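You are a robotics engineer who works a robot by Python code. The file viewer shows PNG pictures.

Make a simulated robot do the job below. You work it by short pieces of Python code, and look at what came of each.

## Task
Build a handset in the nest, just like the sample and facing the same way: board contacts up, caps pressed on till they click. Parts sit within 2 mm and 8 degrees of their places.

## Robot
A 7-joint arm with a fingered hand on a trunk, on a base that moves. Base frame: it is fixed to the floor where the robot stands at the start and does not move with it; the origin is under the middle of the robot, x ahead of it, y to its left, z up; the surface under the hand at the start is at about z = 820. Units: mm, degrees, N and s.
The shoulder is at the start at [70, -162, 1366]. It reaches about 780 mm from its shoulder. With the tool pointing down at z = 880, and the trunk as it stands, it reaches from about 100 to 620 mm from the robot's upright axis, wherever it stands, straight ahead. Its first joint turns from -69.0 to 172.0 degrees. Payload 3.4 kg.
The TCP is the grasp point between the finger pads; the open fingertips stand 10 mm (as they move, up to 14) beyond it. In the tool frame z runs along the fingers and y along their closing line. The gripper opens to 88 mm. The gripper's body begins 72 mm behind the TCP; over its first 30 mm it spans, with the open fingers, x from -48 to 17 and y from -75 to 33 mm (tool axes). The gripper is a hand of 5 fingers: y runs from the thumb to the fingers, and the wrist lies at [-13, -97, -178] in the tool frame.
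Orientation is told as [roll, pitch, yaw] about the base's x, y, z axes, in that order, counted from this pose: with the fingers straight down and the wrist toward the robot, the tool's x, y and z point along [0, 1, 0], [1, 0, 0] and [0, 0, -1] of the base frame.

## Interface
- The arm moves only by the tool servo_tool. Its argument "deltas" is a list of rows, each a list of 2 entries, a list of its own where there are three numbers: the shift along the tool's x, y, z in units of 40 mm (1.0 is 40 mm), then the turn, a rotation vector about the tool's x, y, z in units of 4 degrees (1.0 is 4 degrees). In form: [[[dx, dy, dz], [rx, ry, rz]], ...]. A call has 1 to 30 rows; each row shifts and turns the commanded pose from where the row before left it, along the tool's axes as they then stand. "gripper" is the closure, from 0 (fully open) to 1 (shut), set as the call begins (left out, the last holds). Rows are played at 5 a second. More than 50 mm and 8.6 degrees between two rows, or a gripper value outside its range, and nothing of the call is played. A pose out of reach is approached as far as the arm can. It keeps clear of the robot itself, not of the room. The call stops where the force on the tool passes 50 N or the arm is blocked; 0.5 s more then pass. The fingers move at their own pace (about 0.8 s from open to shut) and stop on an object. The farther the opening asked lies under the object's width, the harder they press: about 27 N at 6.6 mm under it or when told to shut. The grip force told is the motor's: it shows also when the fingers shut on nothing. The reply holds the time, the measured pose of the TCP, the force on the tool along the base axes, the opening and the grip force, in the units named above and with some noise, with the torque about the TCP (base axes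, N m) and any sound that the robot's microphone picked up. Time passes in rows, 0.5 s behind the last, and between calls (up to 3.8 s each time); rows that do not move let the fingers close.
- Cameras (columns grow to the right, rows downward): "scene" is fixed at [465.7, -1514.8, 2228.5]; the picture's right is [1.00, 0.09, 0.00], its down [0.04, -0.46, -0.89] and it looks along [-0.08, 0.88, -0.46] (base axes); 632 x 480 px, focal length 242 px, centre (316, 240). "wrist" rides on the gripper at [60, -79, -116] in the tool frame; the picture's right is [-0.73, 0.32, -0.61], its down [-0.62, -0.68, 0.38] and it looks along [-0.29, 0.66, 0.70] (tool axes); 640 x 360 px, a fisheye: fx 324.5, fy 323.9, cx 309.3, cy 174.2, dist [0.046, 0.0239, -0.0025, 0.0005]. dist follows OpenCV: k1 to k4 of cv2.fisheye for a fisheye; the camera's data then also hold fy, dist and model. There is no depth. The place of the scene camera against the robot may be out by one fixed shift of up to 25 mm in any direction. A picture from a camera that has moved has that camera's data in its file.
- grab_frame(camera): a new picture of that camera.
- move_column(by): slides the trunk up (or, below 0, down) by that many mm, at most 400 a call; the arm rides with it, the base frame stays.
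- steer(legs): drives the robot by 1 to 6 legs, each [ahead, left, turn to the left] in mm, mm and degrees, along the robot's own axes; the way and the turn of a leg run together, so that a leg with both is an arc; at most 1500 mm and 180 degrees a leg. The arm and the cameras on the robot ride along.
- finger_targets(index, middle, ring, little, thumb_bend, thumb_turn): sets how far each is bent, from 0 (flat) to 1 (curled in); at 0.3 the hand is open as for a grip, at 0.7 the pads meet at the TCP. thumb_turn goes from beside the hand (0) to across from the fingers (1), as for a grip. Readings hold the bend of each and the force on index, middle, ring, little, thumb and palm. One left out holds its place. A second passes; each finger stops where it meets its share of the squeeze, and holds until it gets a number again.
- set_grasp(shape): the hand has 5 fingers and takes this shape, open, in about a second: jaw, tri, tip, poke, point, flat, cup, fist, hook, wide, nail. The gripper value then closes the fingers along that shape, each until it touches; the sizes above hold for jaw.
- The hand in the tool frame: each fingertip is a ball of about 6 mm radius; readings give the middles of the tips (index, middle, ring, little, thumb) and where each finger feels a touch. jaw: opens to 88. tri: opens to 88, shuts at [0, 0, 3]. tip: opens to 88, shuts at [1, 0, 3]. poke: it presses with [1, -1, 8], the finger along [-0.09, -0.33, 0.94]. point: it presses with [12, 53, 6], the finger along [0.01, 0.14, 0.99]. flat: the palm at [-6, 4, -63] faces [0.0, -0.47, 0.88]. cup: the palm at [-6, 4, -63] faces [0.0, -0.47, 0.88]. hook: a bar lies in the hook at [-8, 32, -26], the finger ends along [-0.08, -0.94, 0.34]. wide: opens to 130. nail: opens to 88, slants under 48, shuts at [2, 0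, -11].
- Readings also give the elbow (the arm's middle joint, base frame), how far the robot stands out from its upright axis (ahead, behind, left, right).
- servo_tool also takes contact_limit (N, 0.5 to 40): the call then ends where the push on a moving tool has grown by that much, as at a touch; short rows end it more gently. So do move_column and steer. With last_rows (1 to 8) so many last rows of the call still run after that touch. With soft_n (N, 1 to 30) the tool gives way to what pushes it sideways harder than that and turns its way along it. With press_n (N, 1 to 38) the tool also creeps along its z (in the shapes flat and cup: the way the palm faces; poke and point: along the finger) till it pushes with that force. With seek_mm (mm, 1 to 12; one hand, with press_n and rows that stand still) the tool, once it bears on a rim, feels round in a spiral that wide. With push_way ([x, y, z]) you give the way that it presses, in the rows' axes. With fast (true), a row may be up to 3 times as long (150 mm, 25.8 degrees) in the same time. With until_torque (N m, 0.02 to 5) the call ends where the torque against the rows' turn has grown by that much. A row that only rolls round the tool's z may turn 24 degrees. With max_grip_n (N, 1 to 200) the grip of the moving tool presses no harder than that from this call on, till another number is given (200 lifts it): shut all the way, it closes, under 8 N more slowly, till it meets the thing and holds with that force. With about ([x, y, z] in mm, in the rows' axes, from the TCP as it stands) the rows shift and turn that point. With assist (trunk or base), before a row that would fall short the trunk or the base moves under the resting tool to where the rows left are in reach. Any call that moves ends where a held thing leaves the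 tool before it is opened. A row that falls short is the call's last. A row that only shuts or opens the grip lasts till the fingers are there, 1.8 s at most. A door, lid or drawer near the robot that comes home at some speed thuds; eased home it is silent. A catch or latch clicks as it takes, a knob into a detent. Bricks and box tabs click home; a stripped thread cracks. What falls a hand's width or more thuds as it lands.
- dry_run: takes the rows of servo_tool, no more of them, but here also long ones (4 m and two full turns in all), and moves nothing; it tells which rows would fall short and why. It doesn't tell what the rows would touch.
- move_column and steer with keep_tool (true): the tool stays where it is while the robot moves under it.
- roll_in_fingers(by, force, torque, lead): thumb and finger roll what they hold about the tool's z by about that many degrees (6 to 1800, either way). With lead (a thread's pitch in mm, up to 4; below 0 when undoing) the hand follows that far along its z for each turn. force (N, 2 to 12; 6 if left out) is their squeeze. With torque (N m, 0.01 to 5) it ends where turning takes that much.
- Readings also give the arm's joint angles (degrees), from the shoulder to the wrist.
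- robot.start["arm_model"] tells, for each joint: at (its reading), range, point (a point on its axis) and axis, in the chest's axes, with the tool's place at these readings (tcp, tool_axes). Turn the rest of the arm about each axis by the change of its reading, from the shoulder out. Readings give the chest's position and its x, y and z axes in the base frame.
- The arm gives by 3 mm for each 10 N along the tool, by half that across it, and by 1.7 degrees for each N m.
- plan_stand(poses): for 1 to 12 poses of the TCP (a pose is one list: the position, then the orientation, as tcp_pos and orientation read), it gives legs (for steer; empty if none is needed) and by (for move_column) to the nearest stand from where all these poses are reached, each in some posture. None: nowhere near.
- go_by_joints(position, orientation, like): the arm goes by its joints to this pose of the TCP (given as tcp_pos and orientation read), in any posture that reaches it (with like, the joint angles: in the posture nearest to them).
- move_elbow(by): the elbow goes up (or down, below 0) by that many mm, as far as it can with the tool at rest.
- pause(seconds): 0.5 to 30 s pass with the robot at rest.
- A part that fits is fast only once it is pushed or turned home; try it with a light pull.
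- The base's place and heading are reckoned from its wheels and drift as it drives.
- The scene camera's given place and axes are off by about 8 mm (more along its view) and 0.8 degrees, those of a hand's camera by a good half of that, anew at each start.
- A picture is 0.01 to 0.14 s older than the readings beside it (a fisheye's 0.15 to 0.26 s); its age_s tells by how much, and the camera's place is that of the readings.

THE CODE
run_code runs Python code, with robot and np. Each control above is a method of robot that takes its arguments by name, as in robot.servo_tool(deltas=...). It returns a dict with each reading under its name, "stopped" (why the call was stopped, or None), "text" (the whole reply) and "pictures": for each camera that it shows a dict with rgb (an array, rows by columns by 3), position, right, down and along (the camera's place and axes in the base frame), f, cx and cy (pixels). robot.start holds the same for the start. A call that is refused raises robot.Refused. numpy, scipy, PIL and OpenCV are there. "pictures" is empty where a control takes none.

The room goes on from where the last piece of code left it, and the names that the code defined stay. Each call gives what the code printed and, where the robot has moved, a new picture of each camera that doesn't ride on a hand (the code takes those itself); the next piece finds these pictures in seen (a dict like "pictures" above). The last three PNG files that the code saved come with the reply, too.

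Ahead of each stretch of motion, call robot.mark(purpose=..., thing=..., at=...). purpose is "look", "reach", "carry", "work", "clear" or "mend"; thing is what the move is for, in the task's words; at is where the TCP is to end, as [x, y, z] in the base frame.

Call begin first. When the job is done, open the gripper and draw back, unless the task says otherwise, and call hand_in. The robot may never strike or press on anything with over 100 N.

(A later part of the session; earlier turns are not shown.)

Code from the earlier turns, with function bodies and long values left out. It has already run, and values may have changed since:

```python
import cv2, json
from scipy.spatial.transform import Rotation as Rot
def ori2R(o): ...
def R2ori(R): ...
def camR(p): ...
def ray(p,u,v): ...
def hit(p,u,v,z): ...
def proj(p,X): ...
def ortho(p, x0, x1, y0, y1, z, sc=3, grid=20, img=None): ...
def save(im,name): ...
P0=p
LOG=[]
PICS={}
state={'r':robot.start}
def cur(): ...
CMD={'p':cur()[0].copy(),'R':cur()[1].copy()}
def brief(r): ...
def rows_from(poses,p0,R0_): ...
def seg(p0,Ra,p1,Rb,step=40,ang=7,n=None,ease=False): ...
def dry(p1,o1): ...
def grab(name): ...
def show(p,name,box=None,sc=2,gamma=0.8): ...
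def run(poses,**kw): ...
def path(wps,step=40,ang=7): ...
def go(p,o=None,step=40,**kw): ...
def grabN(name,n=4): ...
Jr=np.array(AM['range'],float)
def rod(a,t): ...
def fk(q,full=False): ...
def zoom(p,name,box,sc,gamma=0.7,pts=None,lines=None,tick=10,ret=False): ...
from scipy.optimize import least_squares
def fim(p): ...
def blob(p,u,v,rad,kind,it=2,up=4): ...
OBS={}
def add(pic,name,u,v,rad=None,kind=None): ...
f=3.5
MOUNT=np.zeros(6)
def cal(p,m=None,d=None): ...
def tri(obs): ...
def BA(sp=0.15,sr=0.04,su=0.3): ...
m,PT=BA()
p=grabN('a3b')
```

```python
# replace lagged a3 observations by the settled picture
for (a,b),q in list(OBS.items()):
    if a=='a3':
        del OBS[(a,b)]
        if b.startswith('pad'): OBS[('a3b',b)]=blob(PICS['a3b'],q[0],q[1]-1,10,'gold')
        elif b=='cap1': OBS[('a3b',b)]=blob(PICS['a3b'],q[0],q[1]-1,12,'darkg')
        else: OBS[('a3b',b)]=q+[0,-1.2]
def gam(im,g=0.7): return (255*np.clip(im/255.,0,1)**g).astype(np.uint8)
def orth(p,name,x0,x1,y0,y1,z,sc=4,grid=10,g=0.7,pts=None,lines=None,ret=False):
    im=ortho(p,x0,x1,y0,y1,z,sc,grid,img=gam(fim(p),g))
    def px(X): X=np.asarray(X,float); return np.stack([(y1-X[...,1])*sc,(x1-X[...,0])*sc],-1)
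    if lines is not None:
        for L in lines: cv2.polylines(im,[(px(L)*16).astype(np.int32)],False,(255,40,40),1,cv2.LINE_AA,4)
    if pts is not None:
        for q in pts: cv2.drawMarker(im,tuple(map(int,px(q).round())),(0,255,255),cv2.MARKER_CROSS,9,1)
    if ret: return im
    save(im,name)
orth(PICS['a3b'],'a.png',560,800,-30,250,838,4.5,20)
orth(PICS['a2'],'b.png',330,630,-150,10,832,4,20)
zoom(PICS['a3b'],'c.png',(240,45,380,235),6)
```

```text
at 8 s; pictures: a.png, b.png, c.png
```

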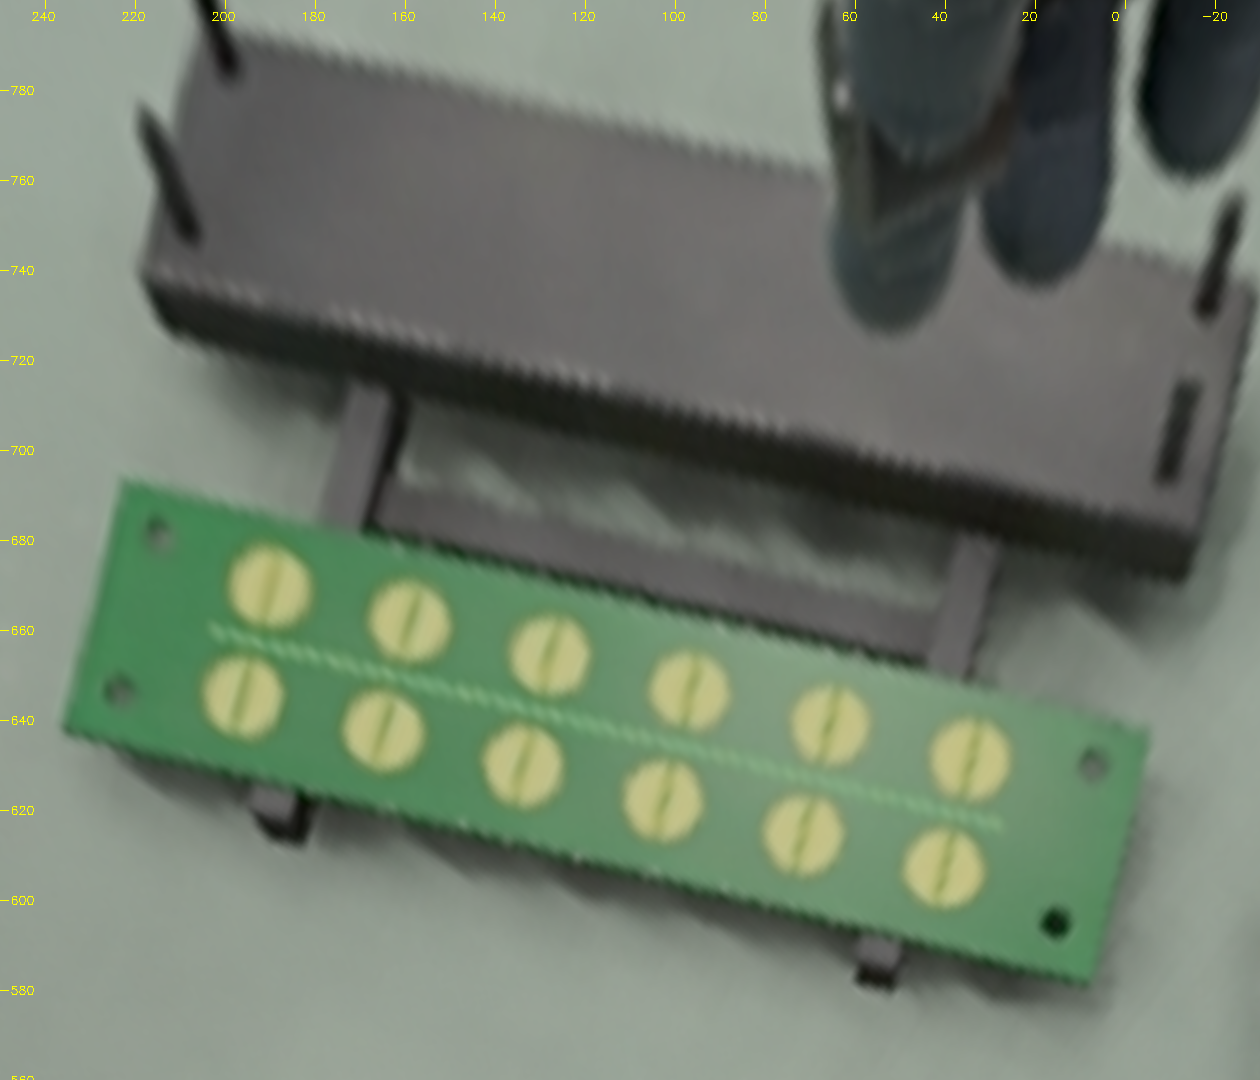

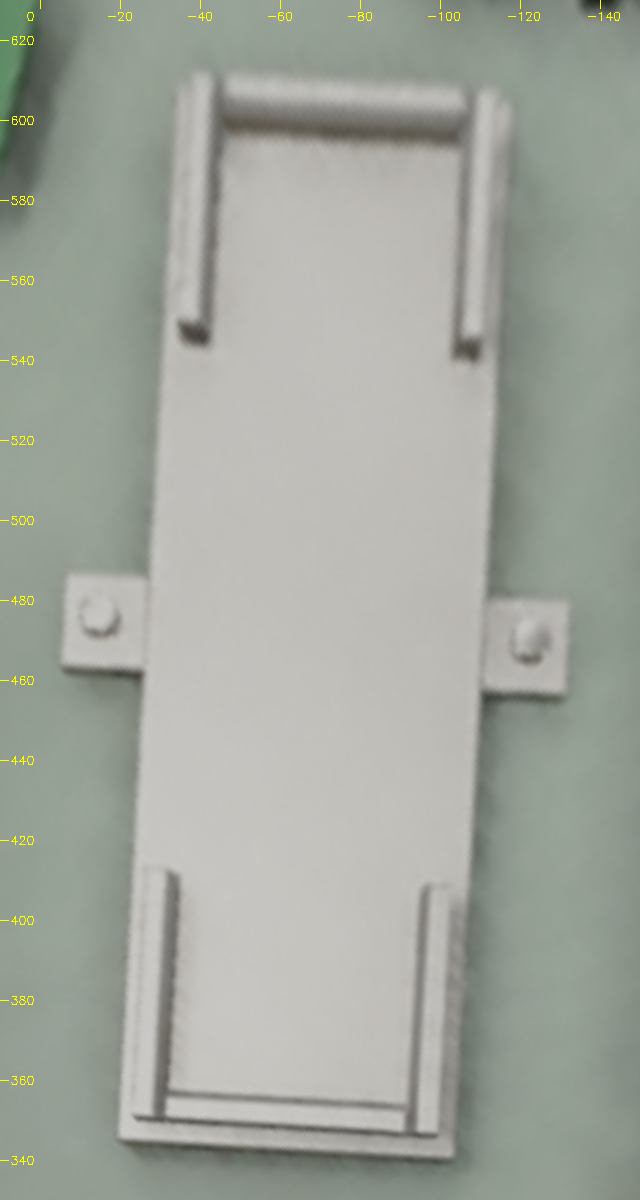

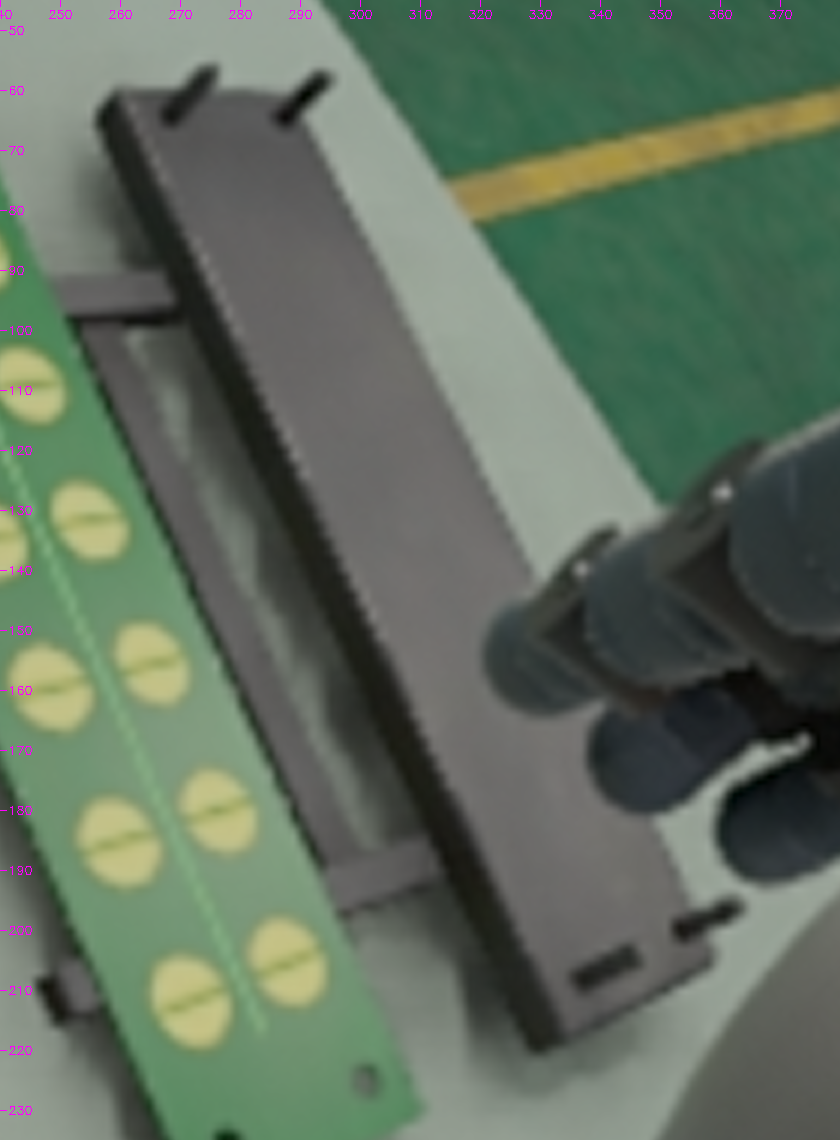

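```python
def Rz(a): a=np.radians(a); return np.array([[np.cos(a),-np.sin(a),0],[np.sin(a),np.cos(a),0],[0,0,1]])
m,PT=BA(sp=0.6,sr=0.06)
for n in ['pad6','pad7','pad10','pad11','bh2','bh3','wh0','wh2','wh3','gh2','gh3','boltL','boltR','tabL0','tabL1','tabR0','tabR1','cap1','cap4','sg']: print(n,PT[n].round(1))
MOUNT=m*np.array([1,1,1,0.5,0.5,0.5])
A3=cal(PICS['a3b']);A2=cal(PICS['a2'])
HX,HY=107,18
def res(x):
    c=x[:3];R=Rz(x[3]);H=x[4]
    B=np.array([[HX,HY,0],[HX,-HY,0],[-HX,HY,0],[-HX,-HY,0]],float)
    T=B+[0,0,H]
    o=[proj(A3,B@R.T+c)-[(268.2,64.8),(287.3,65),(336.3,208.7),(353.7,200.5)],proj(A3,T@R.T+c)-[(275.3,57),(294.3,57.7),(345.7,204),(363,196)],
       0.5*(proj(A2,B[2:]@R.T+c)-[(262.2,39.9),(278.6,36.4)]),0.5*(proj(A2,T[2:]@R.T+c)-[(268.6,32.2),(284.4,29.1)])]
    return np.concatenate([a.ravel() for a in o])
s=least_squares(res,[725,95,848,76,17]);print(s.x.round(2),s.fun.round(1))
BACK=s.x.copy()
for uv in [(259.5,60.3),(333.3,216.5),(358.5,204)]: print((Rz(-BACK[3])@(hit(A3,*uv,BACK[2])-BACK[:3])).round(1))
for dz in (10,12,14): print(dz,[(Rz(-BACK[3])@(hit(A3,*uv,BACK[2]-dz)-BACK[:3])).round(1) for uv in [(256,65),(329.5,220.3)]])
PADS=np.array([[x,y,0] for x in (80,48,16,-16,-48,-80) for y in (12.5,-12.5)],float)
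def res(x): return (proj(A3,(PADS*[x[6],1,1])@(Rz(x[3])@Rot.from_rotvec([x[4],x[5],0],degrees=True).as_matrix()).T+x[:3])-[OBS[('a3b','pad%d'%i)] for i in range(12)]).ravel()
s=least_squares(res,[640,110,838,76,0,0,1]);print(s.x.round(3),s.fun.std())
BOARD=s.x[:4].copy()
```

```text
mount [-0.01  0.07  0.19  0.32 -1.45  1.12] sd [0.28 0.27 0.12 2.88 2.95 3.16] cost 10.70991987068781 59
{'a1': [-0.01, 0.04, -0.01, 1.04, 0.14, -0.09], 'a2': [-0.01, -0.02, -0.01, -0.31, -1.22, 0.23], 'a3b': [0.01, 0.0, -0.0, -0.02, 0.38, -0.13], 'w0': [0.01, -0.01, 0.02, -0.25, 0.08, 0.0]}
pad6 [623.6 103.8 838.8]
pad7 [648.   97.8 838.7]
pad10 [608.1  41.7 838.9]
pad11 [632.6  35.8 838.4]
bh2 [596.3  17.  838.3]
bh3 [631.9   8.5 838.2]
wh0 [ 655.9 -106.4  841.8]
wh2 [ 639.8 -319.5  841.3]
wh3 [ 675.2 -322.4  841.7]
gh2 [ 728.7 -326.5  840.3]
gh3 [ 764.9 -329.3  840.2]
boltL [477.8 -16.2 834.5]
boltR [ 471.6 -123.3  833. ]
tabL0 [466.8  -5.8 829.9]
tabL1 [489.9  -7.1 830.7]
tabR0 [ 459.6 -132.6  829.7]
tabR1 [ 483.  -133.2  830.8]
cap1 [520.3 120.3 831.4]
cap4 [ 756.9 -372.3  830.6]
sg [ 547.1 -196.8  872.3]
[725.37  93.89 851.67  75.5   17.16] [ 0.1 -0.5  0.  -0.1  0.1 -0.3 -0.5  0.1 -0.1 -0.4 -0.  -0.   0.3 -0.  -0.4  0.2  0.3  0.5  0.1  0.7  0.4  0.3  0.5  0.5]
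[113.6  30.4   0. ]
[-114.2   29.2    0. ]
[-114.1  -25.     0. ]
10 [array([113.2,  30.1, -10. ]), array([-116.7,   27.7,  -10. ])]
12 [array([114.7,  28.1, -12. ]), array([-116.7,   25.7,  -12. ])]
14 [array([116.3,  26.1, -14. ]), array([-116.8,   23.6,  -14. ])]
[639.742 115.56  837.952  76.11   -0.016  -0.224   1.002] 0.04513684047199152
at 8 s; pictures: none, as the robot has not moved
```

```python
poses=[[729,94,848,0,0,-14],[729,94,920,0,0,-14],[640,115,840,0,0,-14],[666,-215,842,0,0,-4],[474,-69,842,0,0,87],[474,-69,900,0,0,87]]
print(robot.plan_stand(poses=poses))
def ik(p,R,q0,base,iters=60,wnull=0.0):
    # base=(x,y,heading,chest z)
    B=Rz(base[2]); pt=B.T@(np.array(p,float)-[base[0],base[1],base[3]]); Rt=B.T@R
    q=np.array(q0,float)
    mid=Jr.mean(1);half=(Jr[:,1]-Jr[:,0])/2
    for it in range(iters):
        pp,RR,pts,axs=fk(q,True)
        e=np.r_[pt-pp,200*Rot.from_matrix(Rt@RR.T).as_rotvec()]
        if np.linalg.norm(e)<0.1 and (wnull==0 or it>25): break
        J=np.r_[np.cross(axs,pp-pts).T,200*axs.T]
        Jp_=J.T@np.linalg.inv(J@J.T+25*np.eye(6))
        dq=Jp_@e
        if wnull and it<25:
            z=(q-mid)/half; dq+=(np.eye(7)-Jp_@J)@(-wnull*z**7/np.maximum(1e-3,np.abs(z).max()**6))
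        dq*=min(1,0.3/np.abs(dq).max())
        q=np.clip(q+np.degrees(dq),Jr[:,0],Jr[:,1])
    marg=np.minimum(q-Jr[:,0],Jr[:,1]-q)
    return q,np.linalg.norm(e),marg,B@pts[3]+[base[0],base[1],base[3]]
qn=np.array(state['r']['joint angles'])
for base in [(0,0,45,1150),(0,0,60,1150),(0,0,60,1200),(3,60,45,1180),(5,100,45,1180),(3,60,60,1200),(0,0,75,1200),(100,60,0,1200)]:
    print(base)
    for P in poses+[[755,-222,842,0,0,-4]]:
        q,e,mg,el=ik(P[:3],ori2R(P[3:]),qn,base,wnull=0.2)
        print('   ',P,q.round(0),round(e,1),mg.min().round(0),el.round(0))
```

```text
{'stopped': None, 'text': 'legs: [[225.0, 0.0, 0.0], [0.0, 0.0, 15.0]]\nby: -100.0', 'legs': [[225.0, 0.0, 0.0], [0.0, 0.0, 15.0]], 'by': -100.0, 'pictures': {}}
(0, 0, 45, 1150)
    [729, 94, 848, 0, 0, -14] [ 78.  54. -97.  64.  52. -64.  85.] 0.0 17.0 [ 468.  -84. 1105.]
    [729, 94, 920, 0, 0, -14] [  92.   56. -106.   69.   59.  -69.   83.] 0.0 12.0 [ 470.  -95. 1151.]
    [640, 115, 840, 0, 0, -14] [  86.   57. -110.   90.   48.  -72.  107.] 0.0 9.0 [ 468. -101. 1126.]
    [666, -215, 842, 0, 0, -4] [ 20. 102. -66.  86.  57. -22.  74.] 0.0 45.0 [ 378. -281. 1190.]
    [474, -69, 842, 0, 0, 87] [  69.  107. -104.  114.  122.  -31.  -65.] 0.0 30.0 [ 330. -322. 1168.]
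    [474, -69, 900, 0, 0, 87] [ 77. 113. -98. 118. 117. -43. -55.] 0.0 26.0 [ 304. -337. 1169.]
    [755, -222, 842, 0, 0, -4] [ 32.  82. -53.  51.  84. -34.  24.] 0.0 47.0 [ 410. -242. 1107.]
(0, 0, 60, 1150)
    [729, 94, 848, 0, 0, -14] [ 69.  76. -89.  73.  51. -62.  87.] 0.0 19.0 [ 473.  -84. 1115.]
    [729, 94, 920, 0, 0, -14] [ 87.  80. -97.  78.  54. -71.  82.] 0.0 10.0 [ 472.  -98. 1143.]
    [640, 115, 840, 0, 0, -14] [ 74.  80. -98.  98.  45. -73. 107.] 0.0 8.0 [ 470. -102. 1125.]
    [666, -215, 842, 0, 0, -4] [  40.  113. -104.   84.   44.   -7.   95.] 0.0 34.0 [ 395. -223. 1217.]
    [474, -69, 842, 0, 0, 87] [  9. 119. -89. 112.  47.  32.  20.] 0.0 28.0 [ 409. -177. 1272.]
    [474, -69, 900, 0, 0, 87] [  2. 129. -85. 116.  47.  39.  23.] 0.0 18.0 [ 393. -150. 1324.]
    [755, -222, 842, 0, 0, -4] [-34.  99. -52.  48.  31.  18. 131.] 0.0 32.0 [ 454. -146. 1165.]
(0, 0, 60, 1200)
    [729, 94, 848, 0, 0, -14] [ 57.  72. -82.  67.  48. -57.  89.] 0.0 24.0 [ 471.  -70. 1138.]
    [729, 94, 920, 0, 0, -14] [ 74.  78. -91.  75.  52. -65.  86.] 0.0 16.0 [ 473.  -89. 1175.]
    [640, 115, 840, 0, 0, -14] [ 62.  76. -93.  92.  41. -68. 111.] 0.0 13.0 [ 471.  -87. 1152.]
    [666, -215, 842, 0, 0, -4] [  56.  106. -120.   78.   24.   -8.  113.] 0.0 27.0 [ 404. -222. 1225.]
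    [474, -69, 842, 0, 0, 87] [  27.  110. -102.  107.   40.   26.   22.] 0.0 37.0 [ 411. -203. 1270.]
    [474, -69, 900, 0, 0, 87] [ 10. 120. -89. 113.  46.  33.  21.] 0.0 27.0 [ 406. -177. 1329.]
    [755, -222, 842, 0, 0, -4] [  9.  87. -79.  37.  -4.  17. 151.] 0.0 21.0 [ 444. -161. 1158.]
(3, 60, 45, 1180)
    [729, 94, 848, 0, 0, -14] [ 68.  62. -89.  69.  47. -60.  84.] 0.0 21.0 [ 460.  -71. 1118.]
    [729, 94, 920, 0, 0, -14] [ 84.  66. -99.  75.  53. -66.  82.] 0.0 15.0 [ 463.  -85. 1161.]
    [640, 115, 840, 0, 0, -14] [  74.   66. -101.   94.   41.  -70.  106.] 0.0 11.0 [ 457.  -93. 1134.]
    [666, -215, 842, 0, 0, -4] [  8. 100. -67.  75.  63.  -6.  71.] 0.0 47.0 [ 388. -215. 1211.]
    [474, -69, 842, 0, 0, 87] [  84.  113. -121.  106.  129.  -37.  -82.] 0.0 26.0 [ 304. -279. 1177.]
    [474, -69, 900, 0, 0, 87] [  84.  119. -109.  111.  122.  -47.  -71.] 0.0 28.0 [ 276. -291. 1184.]
    [755, -222, 842, 0, 0, -4] [ 26.  75. -44.  30. 102. -34.  -7.] 0.0 28.0 [ 416. -166. 1103.]
(5, 100, 45, 1180)
    [729, 94, 848, 0, 0, -14] [ 64.  67. -85.  72.  47. -58.  82.] 0.0 23.0 [ 454.  -63. 1120.]
    [729, 94, 920, 0, 0, -14] [ 81.  72. -94.  79.  52. -65.  79.] 0.0 16.0 [ 454.  -78. 1159.]
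    [640, 115, 840, 0, 0, -14] [ 68.  73. -95.  98.  39. -68. 103.] 0.0 13.0 [ 446.  -88. 1134.]
    [666, -215, 842, 0, 0, -4] [-12. 101. -59.  68.  54.   6.  88.] 0.0 46.0 [ 400. -164. 1213.]
    [474, -69, 842, 0, 0, 87] [ -2. 111. -73. 101.  29.  36.  29.] 0.0 36.0 [ 385. -165. 1264.]
    [474, -69, 900, 0, 0, 87] [  88.  123. -111.  106.  124.  -54.  -78.] 0.0 24.0 [ 256. -259. 1176.]
    [755, -222, 842, 0, 0, -4] [ 26.  71. -22.  18.  93. -41. -22.] 24.1 16.0 [ 442.  -80. 1100.]
(3, 60, 60, 1200)
    [729, 94, 848, 0, 0, -14] [ 45.  80. -73.  73.  48. -53.  90.] 0.0 28.0 [ 466.  -55. 1151.]
    [729, 94, 920, 0, 0, -14] [ 63.  87. -82.  81.  53. -61.  84.] 0.0 20.0 [ 462.  -75. 1184.]
    [640, 115, 840, 0, 0, -14] [ 49.  85. -84.  98.  38. -63. 112.] 0.0 18.0 [ 461.  -73. 1168.]
    [666, -215, 842, 0, 0, -4] [  68.  108. -134.   67.   22.    3.  112.] 0.0 13.0 [ 395. -176. 1212.]
    [474, -69, 842, 0, 0, 87] [  51.  116. -123.  100.   16.   32.   37.] 0.0 24.0 [ 376. -187. 1259.]
    [474, -69, 900, 0, 0, 87] [  15.  120. -102.  106.   41.   42.   20.] 0.0 27.0 [ 399. -133. 1325.]
    [755, -222, 842, 0, 0, -4] [   4.   71. -147.    2.   79.   41.  139.] 30.7 0.0 [ 437.  -96. 1107.]
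(0, 0, 75, 1200)
    [729, 94, 848, 0, 0, -14] [ 24.  90. -67.  71.  57. -44.  98.] 0.0 37.0 [ 475.  -33. 1184.]
    [729, 94, 920, 0, 0, -14] [ 40.  99. -73.  78.  61. -52.  91.] 0.0 29.0 [ 468.  -59. 1222.]
    [640, 115, 840, 0, 0, -14] [ 35.  95. -80.  96.  43. -56. 121.] 0.0 25.0 [ 472.  -47. 1202.]
    [666, -215, 842, 0, 0, -4] [  76.  122. -143.   69.    7.    1.  129.] 0.0 4.0 [ 396. -186. 1214.]
    [474, -69, 842, 0, 0, 87] [  79.  138. -133.  101.  -26.   31.   73.] 0.0 9.0 [ 330. -238. 1222.]
    [474, -69, 900, 0, 0, 87] [  58.  137. -124.  107.    0.   32.   56.] 0.0 10.0 [ 344. -211. 1297.]
    [755, -222, 842, 0, 0, -4] [ 146.  113. -147.    2.  -63.   40.  144.] 9.8 0.0 [ 425. -123. 1106.]
(100, 60, 0, 1200)
    [729, 94, 848, 0, 0, -14] [ 73.   2. -98.  54.  42. -64.  84.] 0.0 17.0 [ 466.  -81. 1106.]
    [729, 94, 920, 0, 0, -14] [  87.    4. -107.   64.   56.  -66.   87.] 0.0 15.0 [ 480.  -95. 1173.]
    [640, 115, 840, 0, 0, -14] [  81.    5. -115.   81.   45.  -71.  110.] 0.0 10.0 [ 475.  -97. 1139.]
    [666, -215, 842, 0, 0, -4] [ 55.  54. -75.  87.  42. -48.  50.] 0.0 33.0 [ 342. -333. 1092.]
    [474, -69, 842, 0, 0, 87] [ 103.   45. -147.  113.  -29.   11.   92.] 38.2 0.0 [ 401. -303. 1231.]
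    [474, -69, 900, 0, 0, 87] [ 113.   50. -147.  119.  -49.   18.  114.] 19.2 0.0 [ 376. -323. 1261.]
    [755, -222, 842, 0, 0, -4] [ 61.  37. -68.  53.  54. -44.  26.] 0.0 37.0 [ 404. -263. 1081.]
at 8 s; pictures: scene
```

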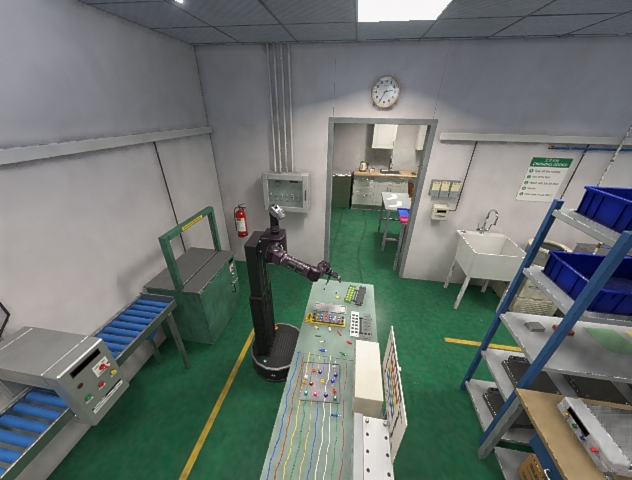

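```python
def upd(r):
    state['r']=r; LOG.append({k:v for k,v in r.items() if k!='pictures'}); brief(r); return r
robot.mark(purpose='reach',thing='back plate',at=[729,94,900])
r=upd(robot.steer(legs=[[0,0,45]],keep_tool=True)); print(r['text'])
if not r['stopped']:
    r=upd(robot.move_column(by=-180,keep_tool=True)); print(r['text'])
    r=upd(robot.set_grasp(shape='tri')); print(r['text'])
p=grabN('a4'); show(p,'a.png')
```

```text
t 15.1 stop None tcp [488.4, 38.7, 1007.8] ori [0.1, 0.2, 20.1] F [0.3, -0.2, 0.1] T [-0.01, 0.01, -0.01] open 87.5 gf 0.0
time: 15.1
tcp_pos: [488.4, 38.7, 1007.8]
orientation: [0.1, 0.2, 20.1]
force: [0.3, -0.2, 0.1]
ft_torque: [-0.01, 0.01, -0.01]
opening: 87.5
gripper_force: 0.0
shape: jaw
bend: [0.3, 0.3, 0.3, 0.3, 0.3, 0.97]
finger forces: [0.0, 0.0, 0.0, 0.1, 0.1, 0.0]
fingertips: [[5.1, 49.0, 2.5], [-9.5, 50.0, 3.7], [-23.5, 49.7, -0.1], [-36.5, 48.2, -15.6], [0.2, -50.1, 0.7]]
joint angles: [69.2, 79.6, -111.3, 128.3, 16.3, -63.0, 102.8]
elbow: [426.1, -226.6, 1328.9]
trunk travel left (down, up): [-852.0, 88.0]
robot x, y, heading: [1.7, 1.5, 44.9]
stands out: [432.0, 261.0, 261.0, 531.0]
chest position: [2.2, -2.0, 1365.4]
chest axes: [[0.7094, 0.7048, -0.0002], [-0.7048, 0.7094, 0.0022], [0.0017, -0.0015, 1.0]]
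t 20.2 stop None tcp [488.6, 38.6, 1008.3] ori [0.1, 0.2, 20.2] F [0.7, 0.5, 0.3] T [0.0, 0.04, -0.02] open 87.5 gf 0.1
time: 20.2
tcp_pos: [488.6, 38.6, 1008.3]
orientation: [0.1, 0.2, 20.2]
force: [0.7, 0.5, 0.3]
ft_torque: [0.0, 0.04, -0.02]
opening: 87.5
gripper_force: 0.1
shape: jaw
bend: [0.3, 0.3, 0.3, 0.3, 0.3, 0.97]
finger forces: [0.0, 0.0, 0.1, 0.0, 0.1, 0.1]
fingertips: [[5.1, 49.0, 2.5], [-9.5, 50.0, 3.7], [-23.5, 49.7, -0.1], [-36.5, 48.2, -15.6], [0.2, -50.1, 0.7]]
joint angles: [85.8, 90.7, -85.9, 141.6, 54.0, -81.3, 78.4]
elbow: [396.4, -269.4, 1187.0]
trunk travel left (down, up): [-672.0, 268.0]
robot x, y, heading: [1.7, 1.5, 44.9]
stands out: [432.0, 261.0, 261.0, 538.0]
chest position: [1.3, -1.5, 1188.0]
chest axes: [[0.7094, 0.7048, 0.0], [-0.7048, 0.7094, 0.0023], [0.0016, -0.0016, 1.0]]
t 21.1 stop None tcp [488.5, 38.6, 1008.1] ori [0.1, 0.2, 20.1] F [0.0, -0.1, 0.3] T [-0.03, 0.01, 0.0] open 86.0 gf 0.0
time: 21.1
tcp_pos: [488.5, 38.6, 1008.1]
orientation: [0.1, 0.2, 20.1]
force: [0.0, -0.1, 0.3]
ft_torque: [-0.03, 0.01, 0.0]
opening: 86.0
gripper_force: 0.0
shape: tri
bend: [0.31, 0.3, 0.92, 0.92, 0.3, 0.97]
finger forces: [0.1, 0.1, 0.0, 0.1, 0.0, 0.1]
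fingertips: [[7.0, 49.4, 1.9], [-6.7, 49.5, 2.9], [-21.3, -6.5, -41.0], [-31.3, -8.0, -47.0], [0.2, -50.1, 0.7]]
joint angles: [85.7, 90.7, -85.9, 141.6, 53.9, -81.3, 78.5]
elbow: [396.4, -269.4, 1187.0]
trunk travel left (down, up): [-674.0, 266.0]
robot x, y, heading: [1.7, 1.5, 44.9]
stands out: [432.0, 261.0, 261.0, 538.0]
chest position: [1.2, -1.4, 1188.0]
chest axes: [[0.7094, 0.7048, 0.0], [-0.7048, 0.7094, 0.0023], [0.0016, -0.0016, 1.0]]
at 21 s; pictures: scene, a.png
```

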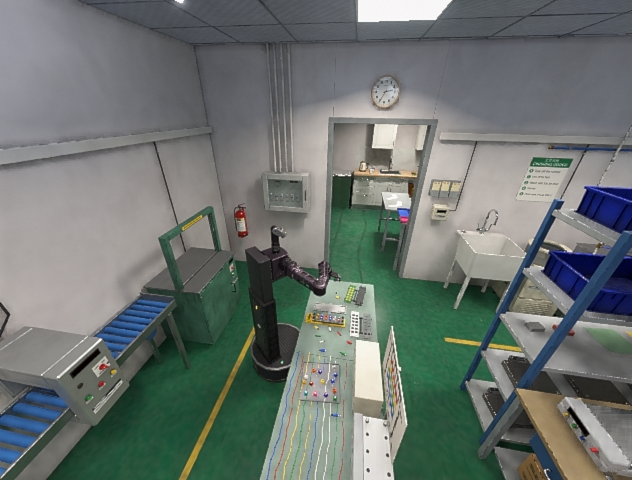

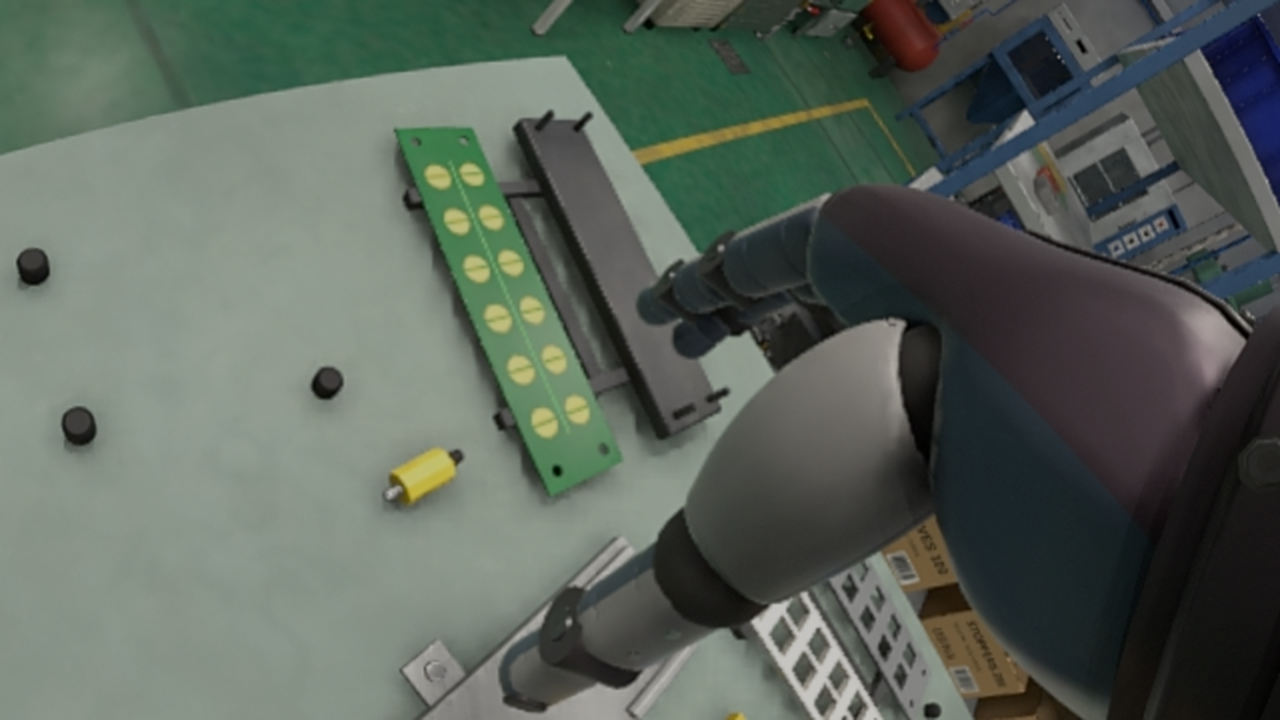

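```python
Cs=[p['R'].T@camR(p) for p in PICS.values()]
CM=Rot.from_matrix(np.array(Cs)).mean().as_matrix()
ts=np.array([p['R'].T@(p['position']-p['tcp']) for p in PICS.values()]); print(ts.round(1)); TM=np.array([59.0,-79.3,-115.3])
def toolpose(p):
    C=camR(p);U_,_,Vt=np.linalg.svd(C);C=U_@Vt
    R=C@CM.T; return p['position']-R@TM,R
def sphere_outline(p,c,r,n=40):
    d=c-p['position'];d/=np.linalg.norm(d);a=np.cross(d,[0.3,0.2,1]);a/=np.linalg.norm(a);b=np.cross(d,a)
    t=np.linspace(0,2*np.pi,n)
    return proj(p,c+r*(np.outer(np.cos(t),a)+np.outer(np.sin(t),b)))
def tips_overlay(p,which=(0,1,4)):
    t,R=toolpose(p); q=cal(p)
    return [sphere_outline(q,t+R@np.array(p['r']['fingertips'][i]),6) for i in which]
p=PICS['a4']
a=zoom(p,'',(305,125,385,195),8,lines=tips_overlay(p),ret=True);b=zoom(p,'',(235,290,315,360),8,lines=tips_overlay(p),ret=True)
save(np.hstack([a,b]),'a.png')
def fit_pads(p,init,idx=range(12),tilt=False,rad=None):
    q=cal(p); x=np.r_[init[:4],0,0]
    def pose(x): return Rz(x[3])@Rot.from_rotvec([x[4],x[5],0],degrees=True).as_matrix()
    idx=list(idx)
    for it in range(2):
        W=PADS[idx]@pose(x).T+x[:3]; uv=proj(q,W)
        ob=np.array([blob(p,u[0],u[1],rad or int(11.5*324/np.linalg.norm(w-q['position'])),'gold') for u,w in zip(uv,W)])
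        s=least_squares(lambda x:np.r_[(proj(q,PADS[idx]@pose(x).T+x[:3])-ob).ravel(),x[4:]*(0.01 if tilt else 10)],x,loss='soft_l1',f_scale=0.3); x=s.x
    return x,s.fun[:-2].std()
print(fit_pads(PICS['a3b'],BOARD),fit_pads(p,BOARD),fit_pads(p,BOARD,tilt=True))
print(toolpose(p)[0],R2ori(toolpose(p)[1]))
```

```text
[[  59.2  -79.7 -115.8]
 [  59.1  -78.5 -113.3]
 [  59.5  -78.8 -114.2]
 [  58.5  -79.4 -116.2]
 [  59.   -79.5 -115.9]
 [  59.6  -77.9 -115.4]]
(array([639.00918231, 115.46714417, 838.83202921,  75.94786055,   0.00024053,  -0.00121694]), np.float64(0.05488312638773747)) (array([638.64160849, 117.48857387, 837.5666683 ,  76.22251823,   0.00017816,  -0.00082611]), np.float64(0.06637723760085604)) (array([638.82972937, 117.49086774, 837.33876503,  76.34747155,   0.15187074,  -0.17330281]), np.float64(0.06293423448657155))
[ 489.39394901   39.70363634 1008.02889756] [ 0.13999017  0.30994917 20.16594592]
at 21 s; pictures: a.png
```

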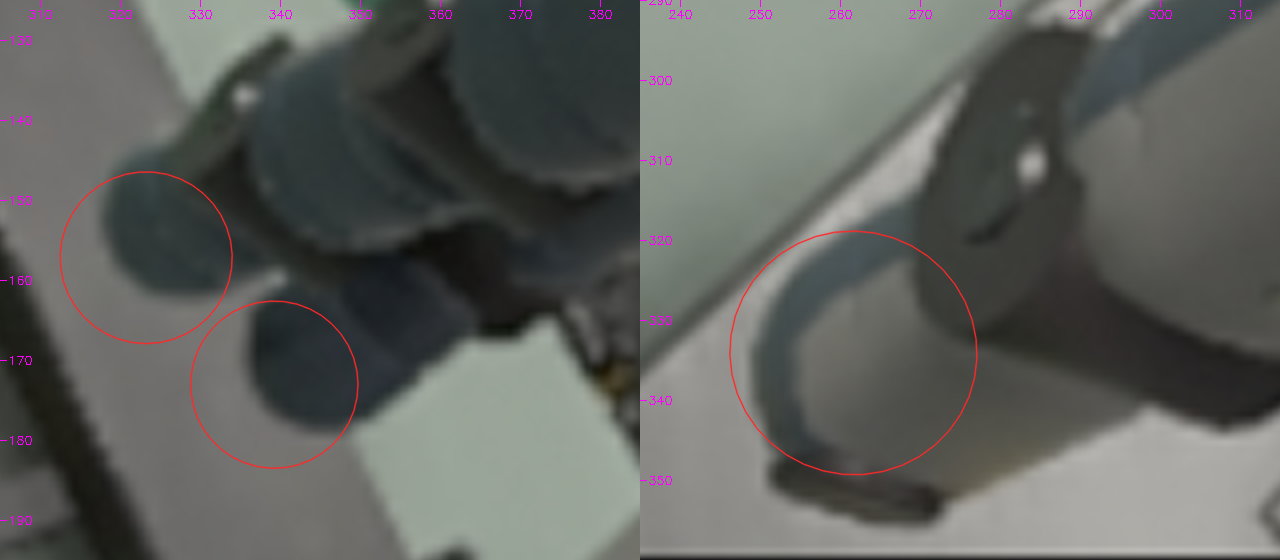

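```python
def here():
    q=robot.grab_frame(camera='wrist')['pictures']['wrist']; return toolpose(q)
def asR(o): return ori2R(o) if np.ndim(o)==1 else (ori2R([0,0,o]) if np.ndim(o)==0 else o)
from scipy.spatial.transform import Slerp
def smooth(p0,R0_,wps,v=36,w=7.0,acc=14,blend=30,vend=3.0):
    # polyline with rounded corners, speed ramp; returns poses (one per row)
    P=[np.array(p0,float)];Rs=[R0_]
    for q,o in wps:
        P.append(np.array(q,float));Rs.append(Rs[-1] if o is None else asR(o))
    pts=[];yaws=[]
    rv=[np.zeros(3)]
    for i in range(1,len(P)): rv.append(rv[-1]+Rot.from_matrix(Rs[i]@Rs[i-1].T).as_rotvec(degrees=True))
    V=np.array([np.r_[a,b*v/w] for a,b in zip(P,rv)])
    dense=[V[0]]
    for i in range(1,len(V)-1):
        a=V[i-1]-V[i];b=V[i+1]-V[i];la=np.linalg.norm(a);lb=np.linalg.norm(b)
        if la<1e-6 or lb<1e-6: continue
        d=min(blend,la*0.5,lb*0.5);A=V[i]+a/la*d;B=V[i]+b/lb*d
        for t in np.linspace(0,1,9): dense.append((1-t)**2*A+2*t*(1-t)*V[i]+t*t*B)
    dense.append(V[-1]);dense=np.array(dense)
    dd=np.diff(dense,axis=0);dl=np.maximum(np.linalg.norm(dd[:,:3],axis=1),np.linalg.norm(dd[:,3:],axis=1))+1e-9
    s=np.r_[0,np.cumsum(dl)];L=s[-1]
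    for n in range(1,200):
        k=np.arange(n);st=np.minimum(np.minimum(v,acc*(k+0.8)),vend+acc*0.7*(n-1-k))
        if st.sum()>=L: break
    ss=np.cumsum(st)*L/st.sum()
    out=[]
    for x in ss:
        z=np.array([np.interp(x,s,dense[:,j]) for j in range(6)])
        out.append((z[:3],Rot.from_rotvec(z[3:]*w/v,degrees=True).as_matrix()@R0_))
    # exact end orientation
    E=Rot.from_matrix(Rs[-1]@out[-1][1].T).as_rotvec()
    out=[(a,Rot.from_rotvec(E*x/L).as_matrix()@b) for (a,b),x in zip(out,ss)]
    return out
def mv(wps,still=1,test=False,v=36,w=7.0,acc=14,blend=30,vend=3.0,**kw):
    p0,Ra=here()
    poses=smooth(p0,Ra,wps,v,w,acc,blend,vend); poses+= [poses[-1]]*still
    rows=rows_from(poses,p0,Ra)
    assert len(rows)<=30,len(rows)
    d=robot.dry_run(deltas=rows)
    if test or 'every row is in reach' not in d['text']:
        print('DRY',len(rows),d['text'].split('fingertips')[0]); 
        if test: return d
        raise RuntimeError('not in reach')
    r=upd(robot.servo_tool(deltas=rows,**kw))
    t,R=here(); print('  cam-tcp',t.round(2),R2ori(R).round(2),'q',r['joint angles'])
    snd=[l for l in r['text'].split('\n') if 'sound' in l or 'heard' in l or 'click' in l]
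    if snd: print(snd)
    return r
def G(opening): return float(np.clip(1-opening/88.,0,1))
robot.mark(purpose='reach',thing='back plate',at=[728,96,895])
r=mv([([690,88,935],-10),([728,96,895],-14)],gripper=G(78))
print(r['text'])
p=grabN('b1'); show(p,'a.png')
```

```text
t 24.1 stop None tcp [728.2, 95.3, 896.0] ori [0.0, -0.1, -14.1] F [-0.2, 0.7, -1.0] T [0.01, -0.03, 0.01] open 78.9 gf 0.1
  cam-tcp [728.89  96.56 894.8 ] [  0.07   0.02 -14.06] q [75.4, 53.9, -89.1, 66.2, 48.4, -68.2, 83.3]
time: 24.1
tcp_pos: [728.2, 95.3, 896.0]
orientation: [0.0, -0.1, -14.1]
force: [-0.2, 0.7, -1.0]
ft_torque: [0.01, -0.03, 0.01]
opening: 78.9
gripper_force: 0.1
shape: tri
bend: [0.35, 0.34, 0.95, 0.96, 0.33, 0.98]
finger forces: [0.1, 0.0, 0.0, 0.0, 0.0, 0.0]
fingertips: [[7.0, 45.4, 4.1], [-7.0, 45.4, 2.6], [-21.4, -5.5, -45.7], [-30.5, -6.8, -52.1], [-0.3, -45.9, 2.3]]
joint angles: [75.4, 53.9, -89.1, 66.2, 48.4, -68.2, 83.3]
elbow: [468.0, -89.6, 1138.2]
joints allow a turn about the tool's z of: [40.0, -90.0]
trunk travel left (down, up): [-674.0, 266.0]
robot x, y, heading: [1.7, 1.5, 44.9]
stands out: [623.0, 261.0, 261.0, 508.0]
chest position: [2.6, -0.8, 1186.8]
chest axes: [[0.7094, 0.7049, -0.0009], [-0.7048, 0.7094, 0.0023], [0.0022, -0.001, 1.0]]
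at 24 s; pictures: scene, a.png
```

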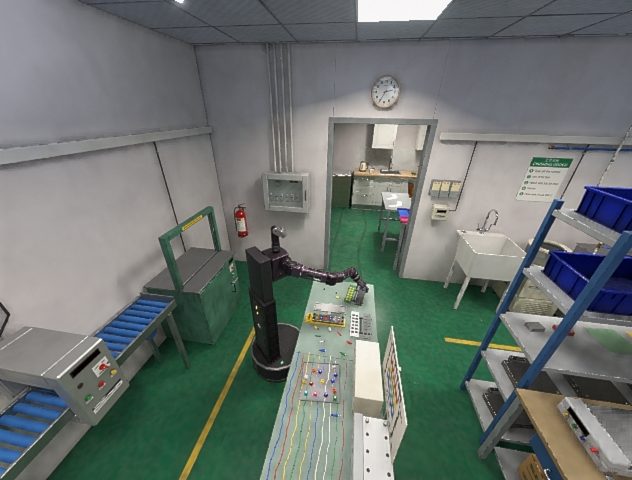

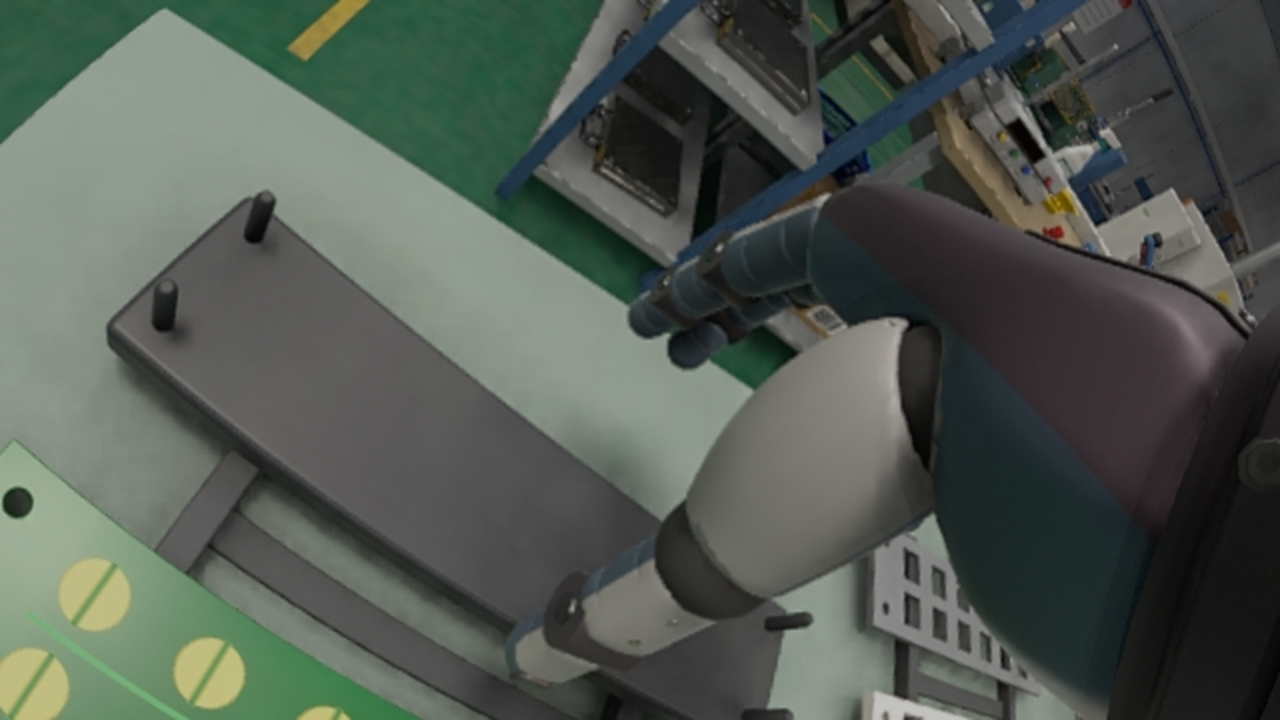

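```python
p=PICS['b1']
zoom(p,'a.png',(45,85,155,190),10,gamma=0.55)
zoom(p,'b.png',(340,280,450,360),10,gamma=0.55)
orth(cal(p),'c.png',640,800,-40,240,848.5,4.5,10,g=0.55)
```

```text
at 24 s; pictures: a.png, b.png, c.png
```

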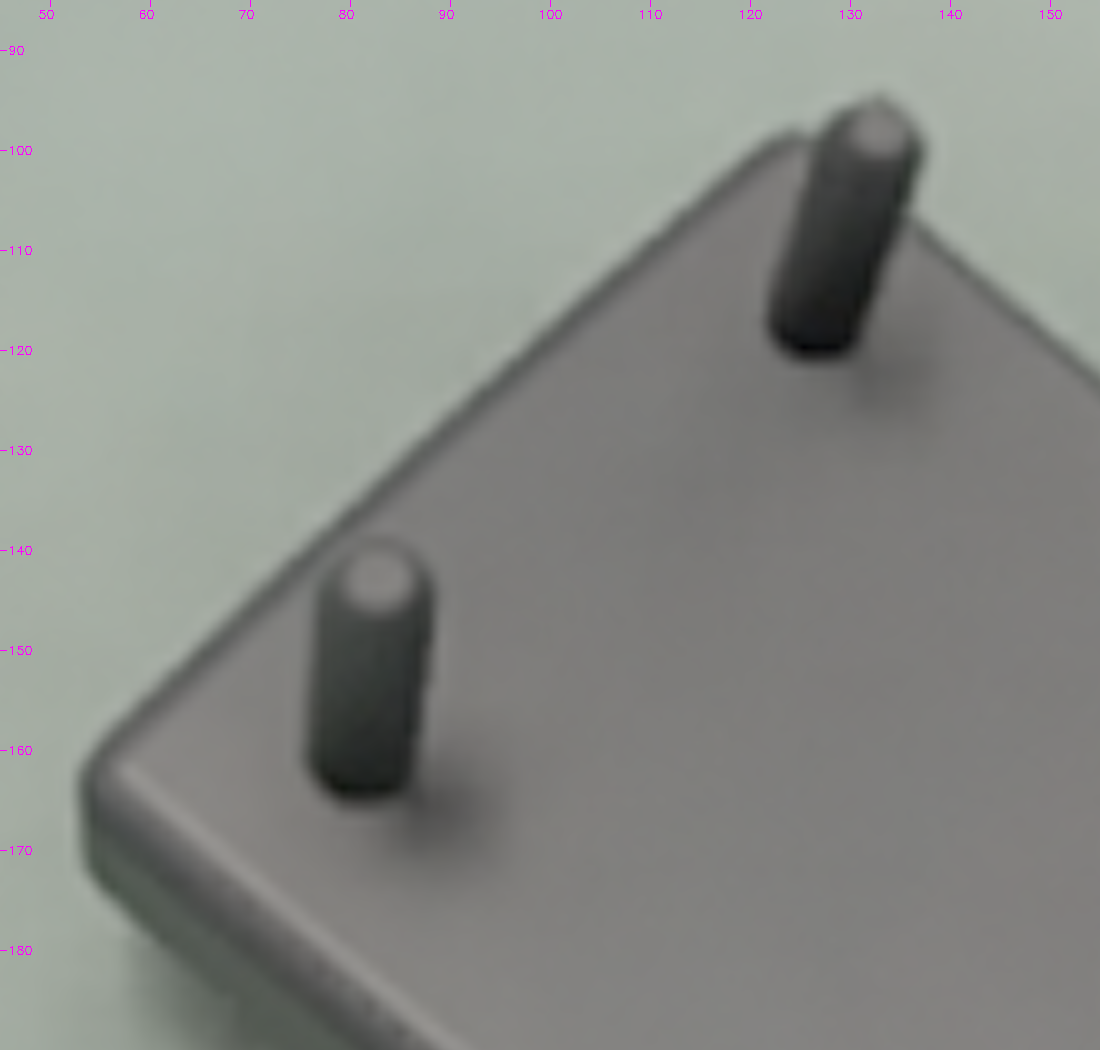

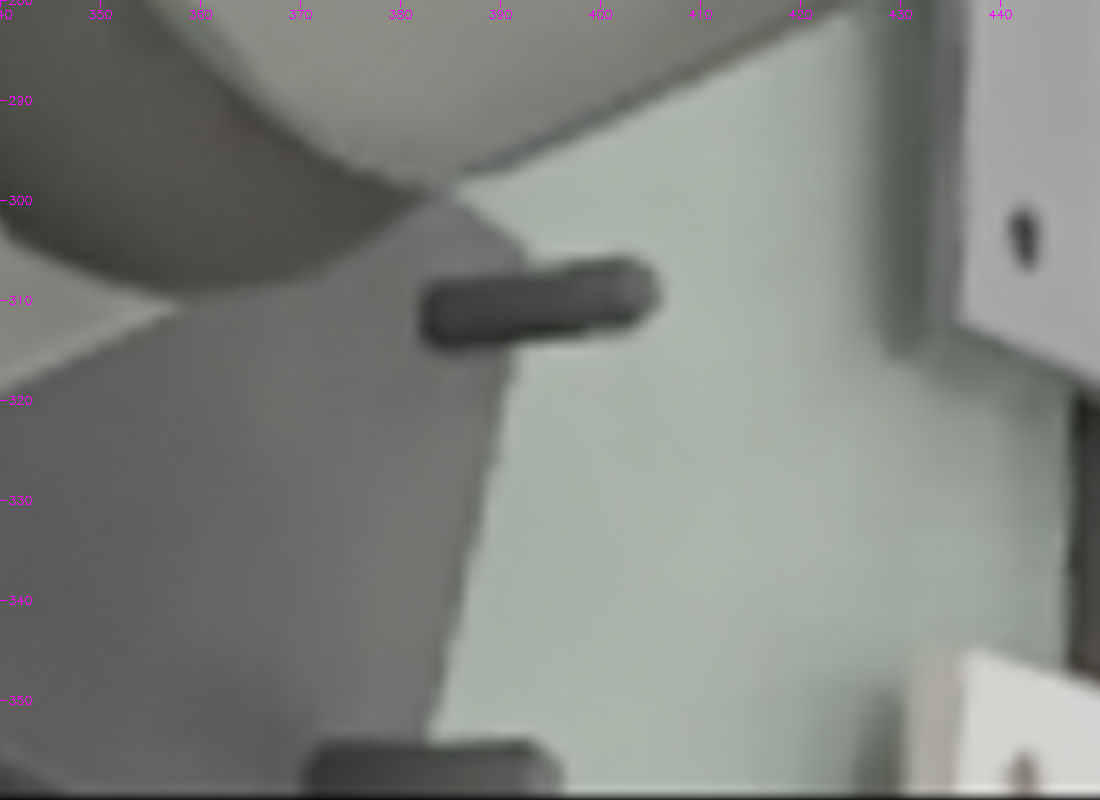

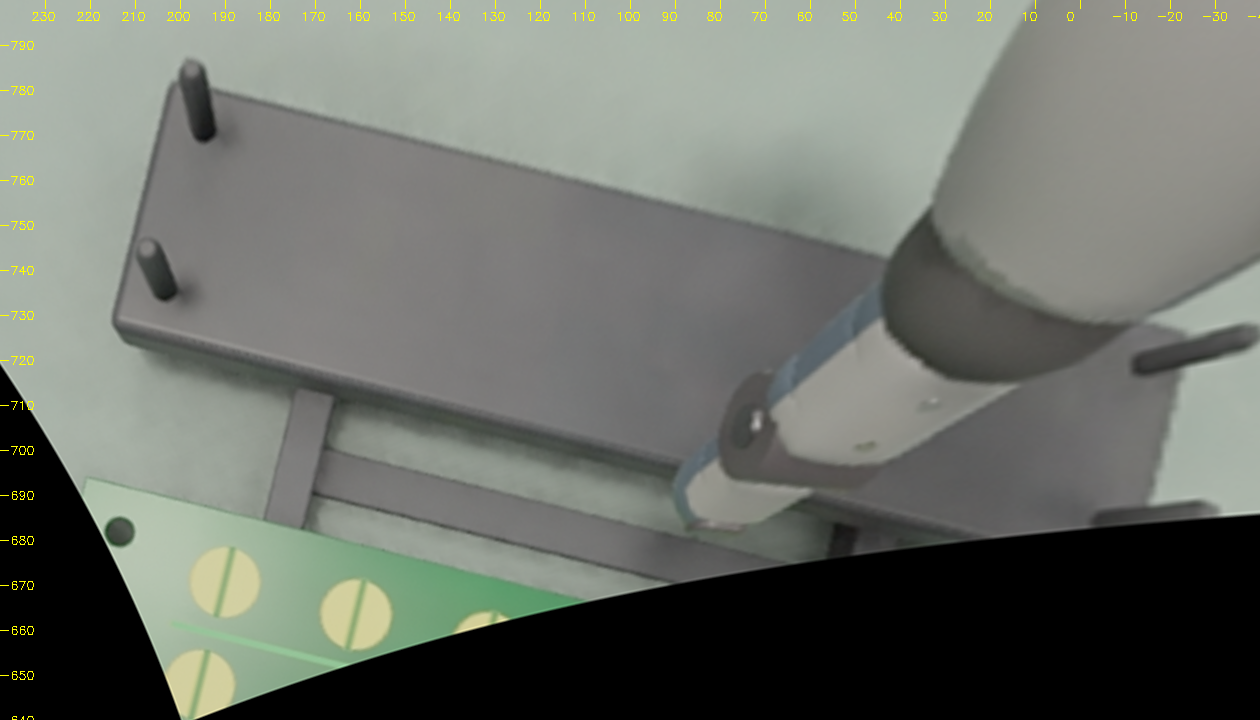

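```python
POST=np.array([[HX,HY,0],[HX,-HY,0],[-HX,HY,0],[-HX,-HY,0]],float)
q=cal(PICS['b1'])
def res(x):
    c=x[:3];R=Rz(x[3]);H=x[4]
    o=[proj(q,POST[[0,1,3]]@R.T+c)-[(81,160.7),(126.3,117.3),(384.5,311.7)],proj(q,(POST[[0,1,3]]+[0,0,H])@R.T+c)-[(82.8,143),(132.7,98.3),(403.8,309)]]
    return np.concatenate([a.ravel() for a in o])
s=least_squares(res,[725,95,848,76,17]);print(s.x.round(2),s.fun.round(1)); BACK=s.x.copy()
print(fit_pads(PICS['b1'],[638.6,117.5,837.6,76.2],idx=[1,3]))
for i in (0,1,3):
    u=proj(q,PADS[i]@Rz(76.2).T+[638.6,117.5,837.6]); b=blob(PICS['b1'],u[0],u[1],24,'gold'); print(u,b)
    if i: OBS[('b1','pad%d'%i)]=b
print([ (Rz(-BACK[3])@(hit(q,*uv,BACK[2])-BACK[:3])).round(1) for uv in [(100,119.3),(150,119.2),(70,173),(388,332)]])
for dz in (8,10,12,14): print(dz,[(Rz(-BACK[3])@(hit(q,*uv,BACK[2]-dz)-BACK[:3])).round(1) for uv in [(70,184.2)]])
```

```text
[727.16  95.12 849.34  76.03  18.36] [ 0.1 -0.3  0.  -0.  -0.3  0.1 -0.1  0.1 -0.1  0.2  0.3 -0.1]
(array([640.43589775, 120.51469664, 838.32165767,  76.0640941 ,  -0.        ,  -0.        ]), np.float64(1.3968727486644904e-11))
[ 12.57357039 344.12531105] [  8.72481452 336.78453777]
[ 44.08900774 298.24523476] [ 39.63256176 291.51655417]
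[101.73785828 337.53188432] [ 97.05461061 331.60138237]
[array([116.2,  -6.4,   0. ]), array([ 96.8, -27.1,   0. ]), array([106.5,  26.7,   0. ]), array([-115.8,   -5.3,    0. ])]
8 [array([104.8,  28.7,  -8. ])]
10 [array([105.3,  28.1, -10. ])]
12 [array([105.8,  27.5, -12. ])]
14 [array([106.3,  27. , -14. ])]
at 24 s; pictures: none, as the robot has not moved
```

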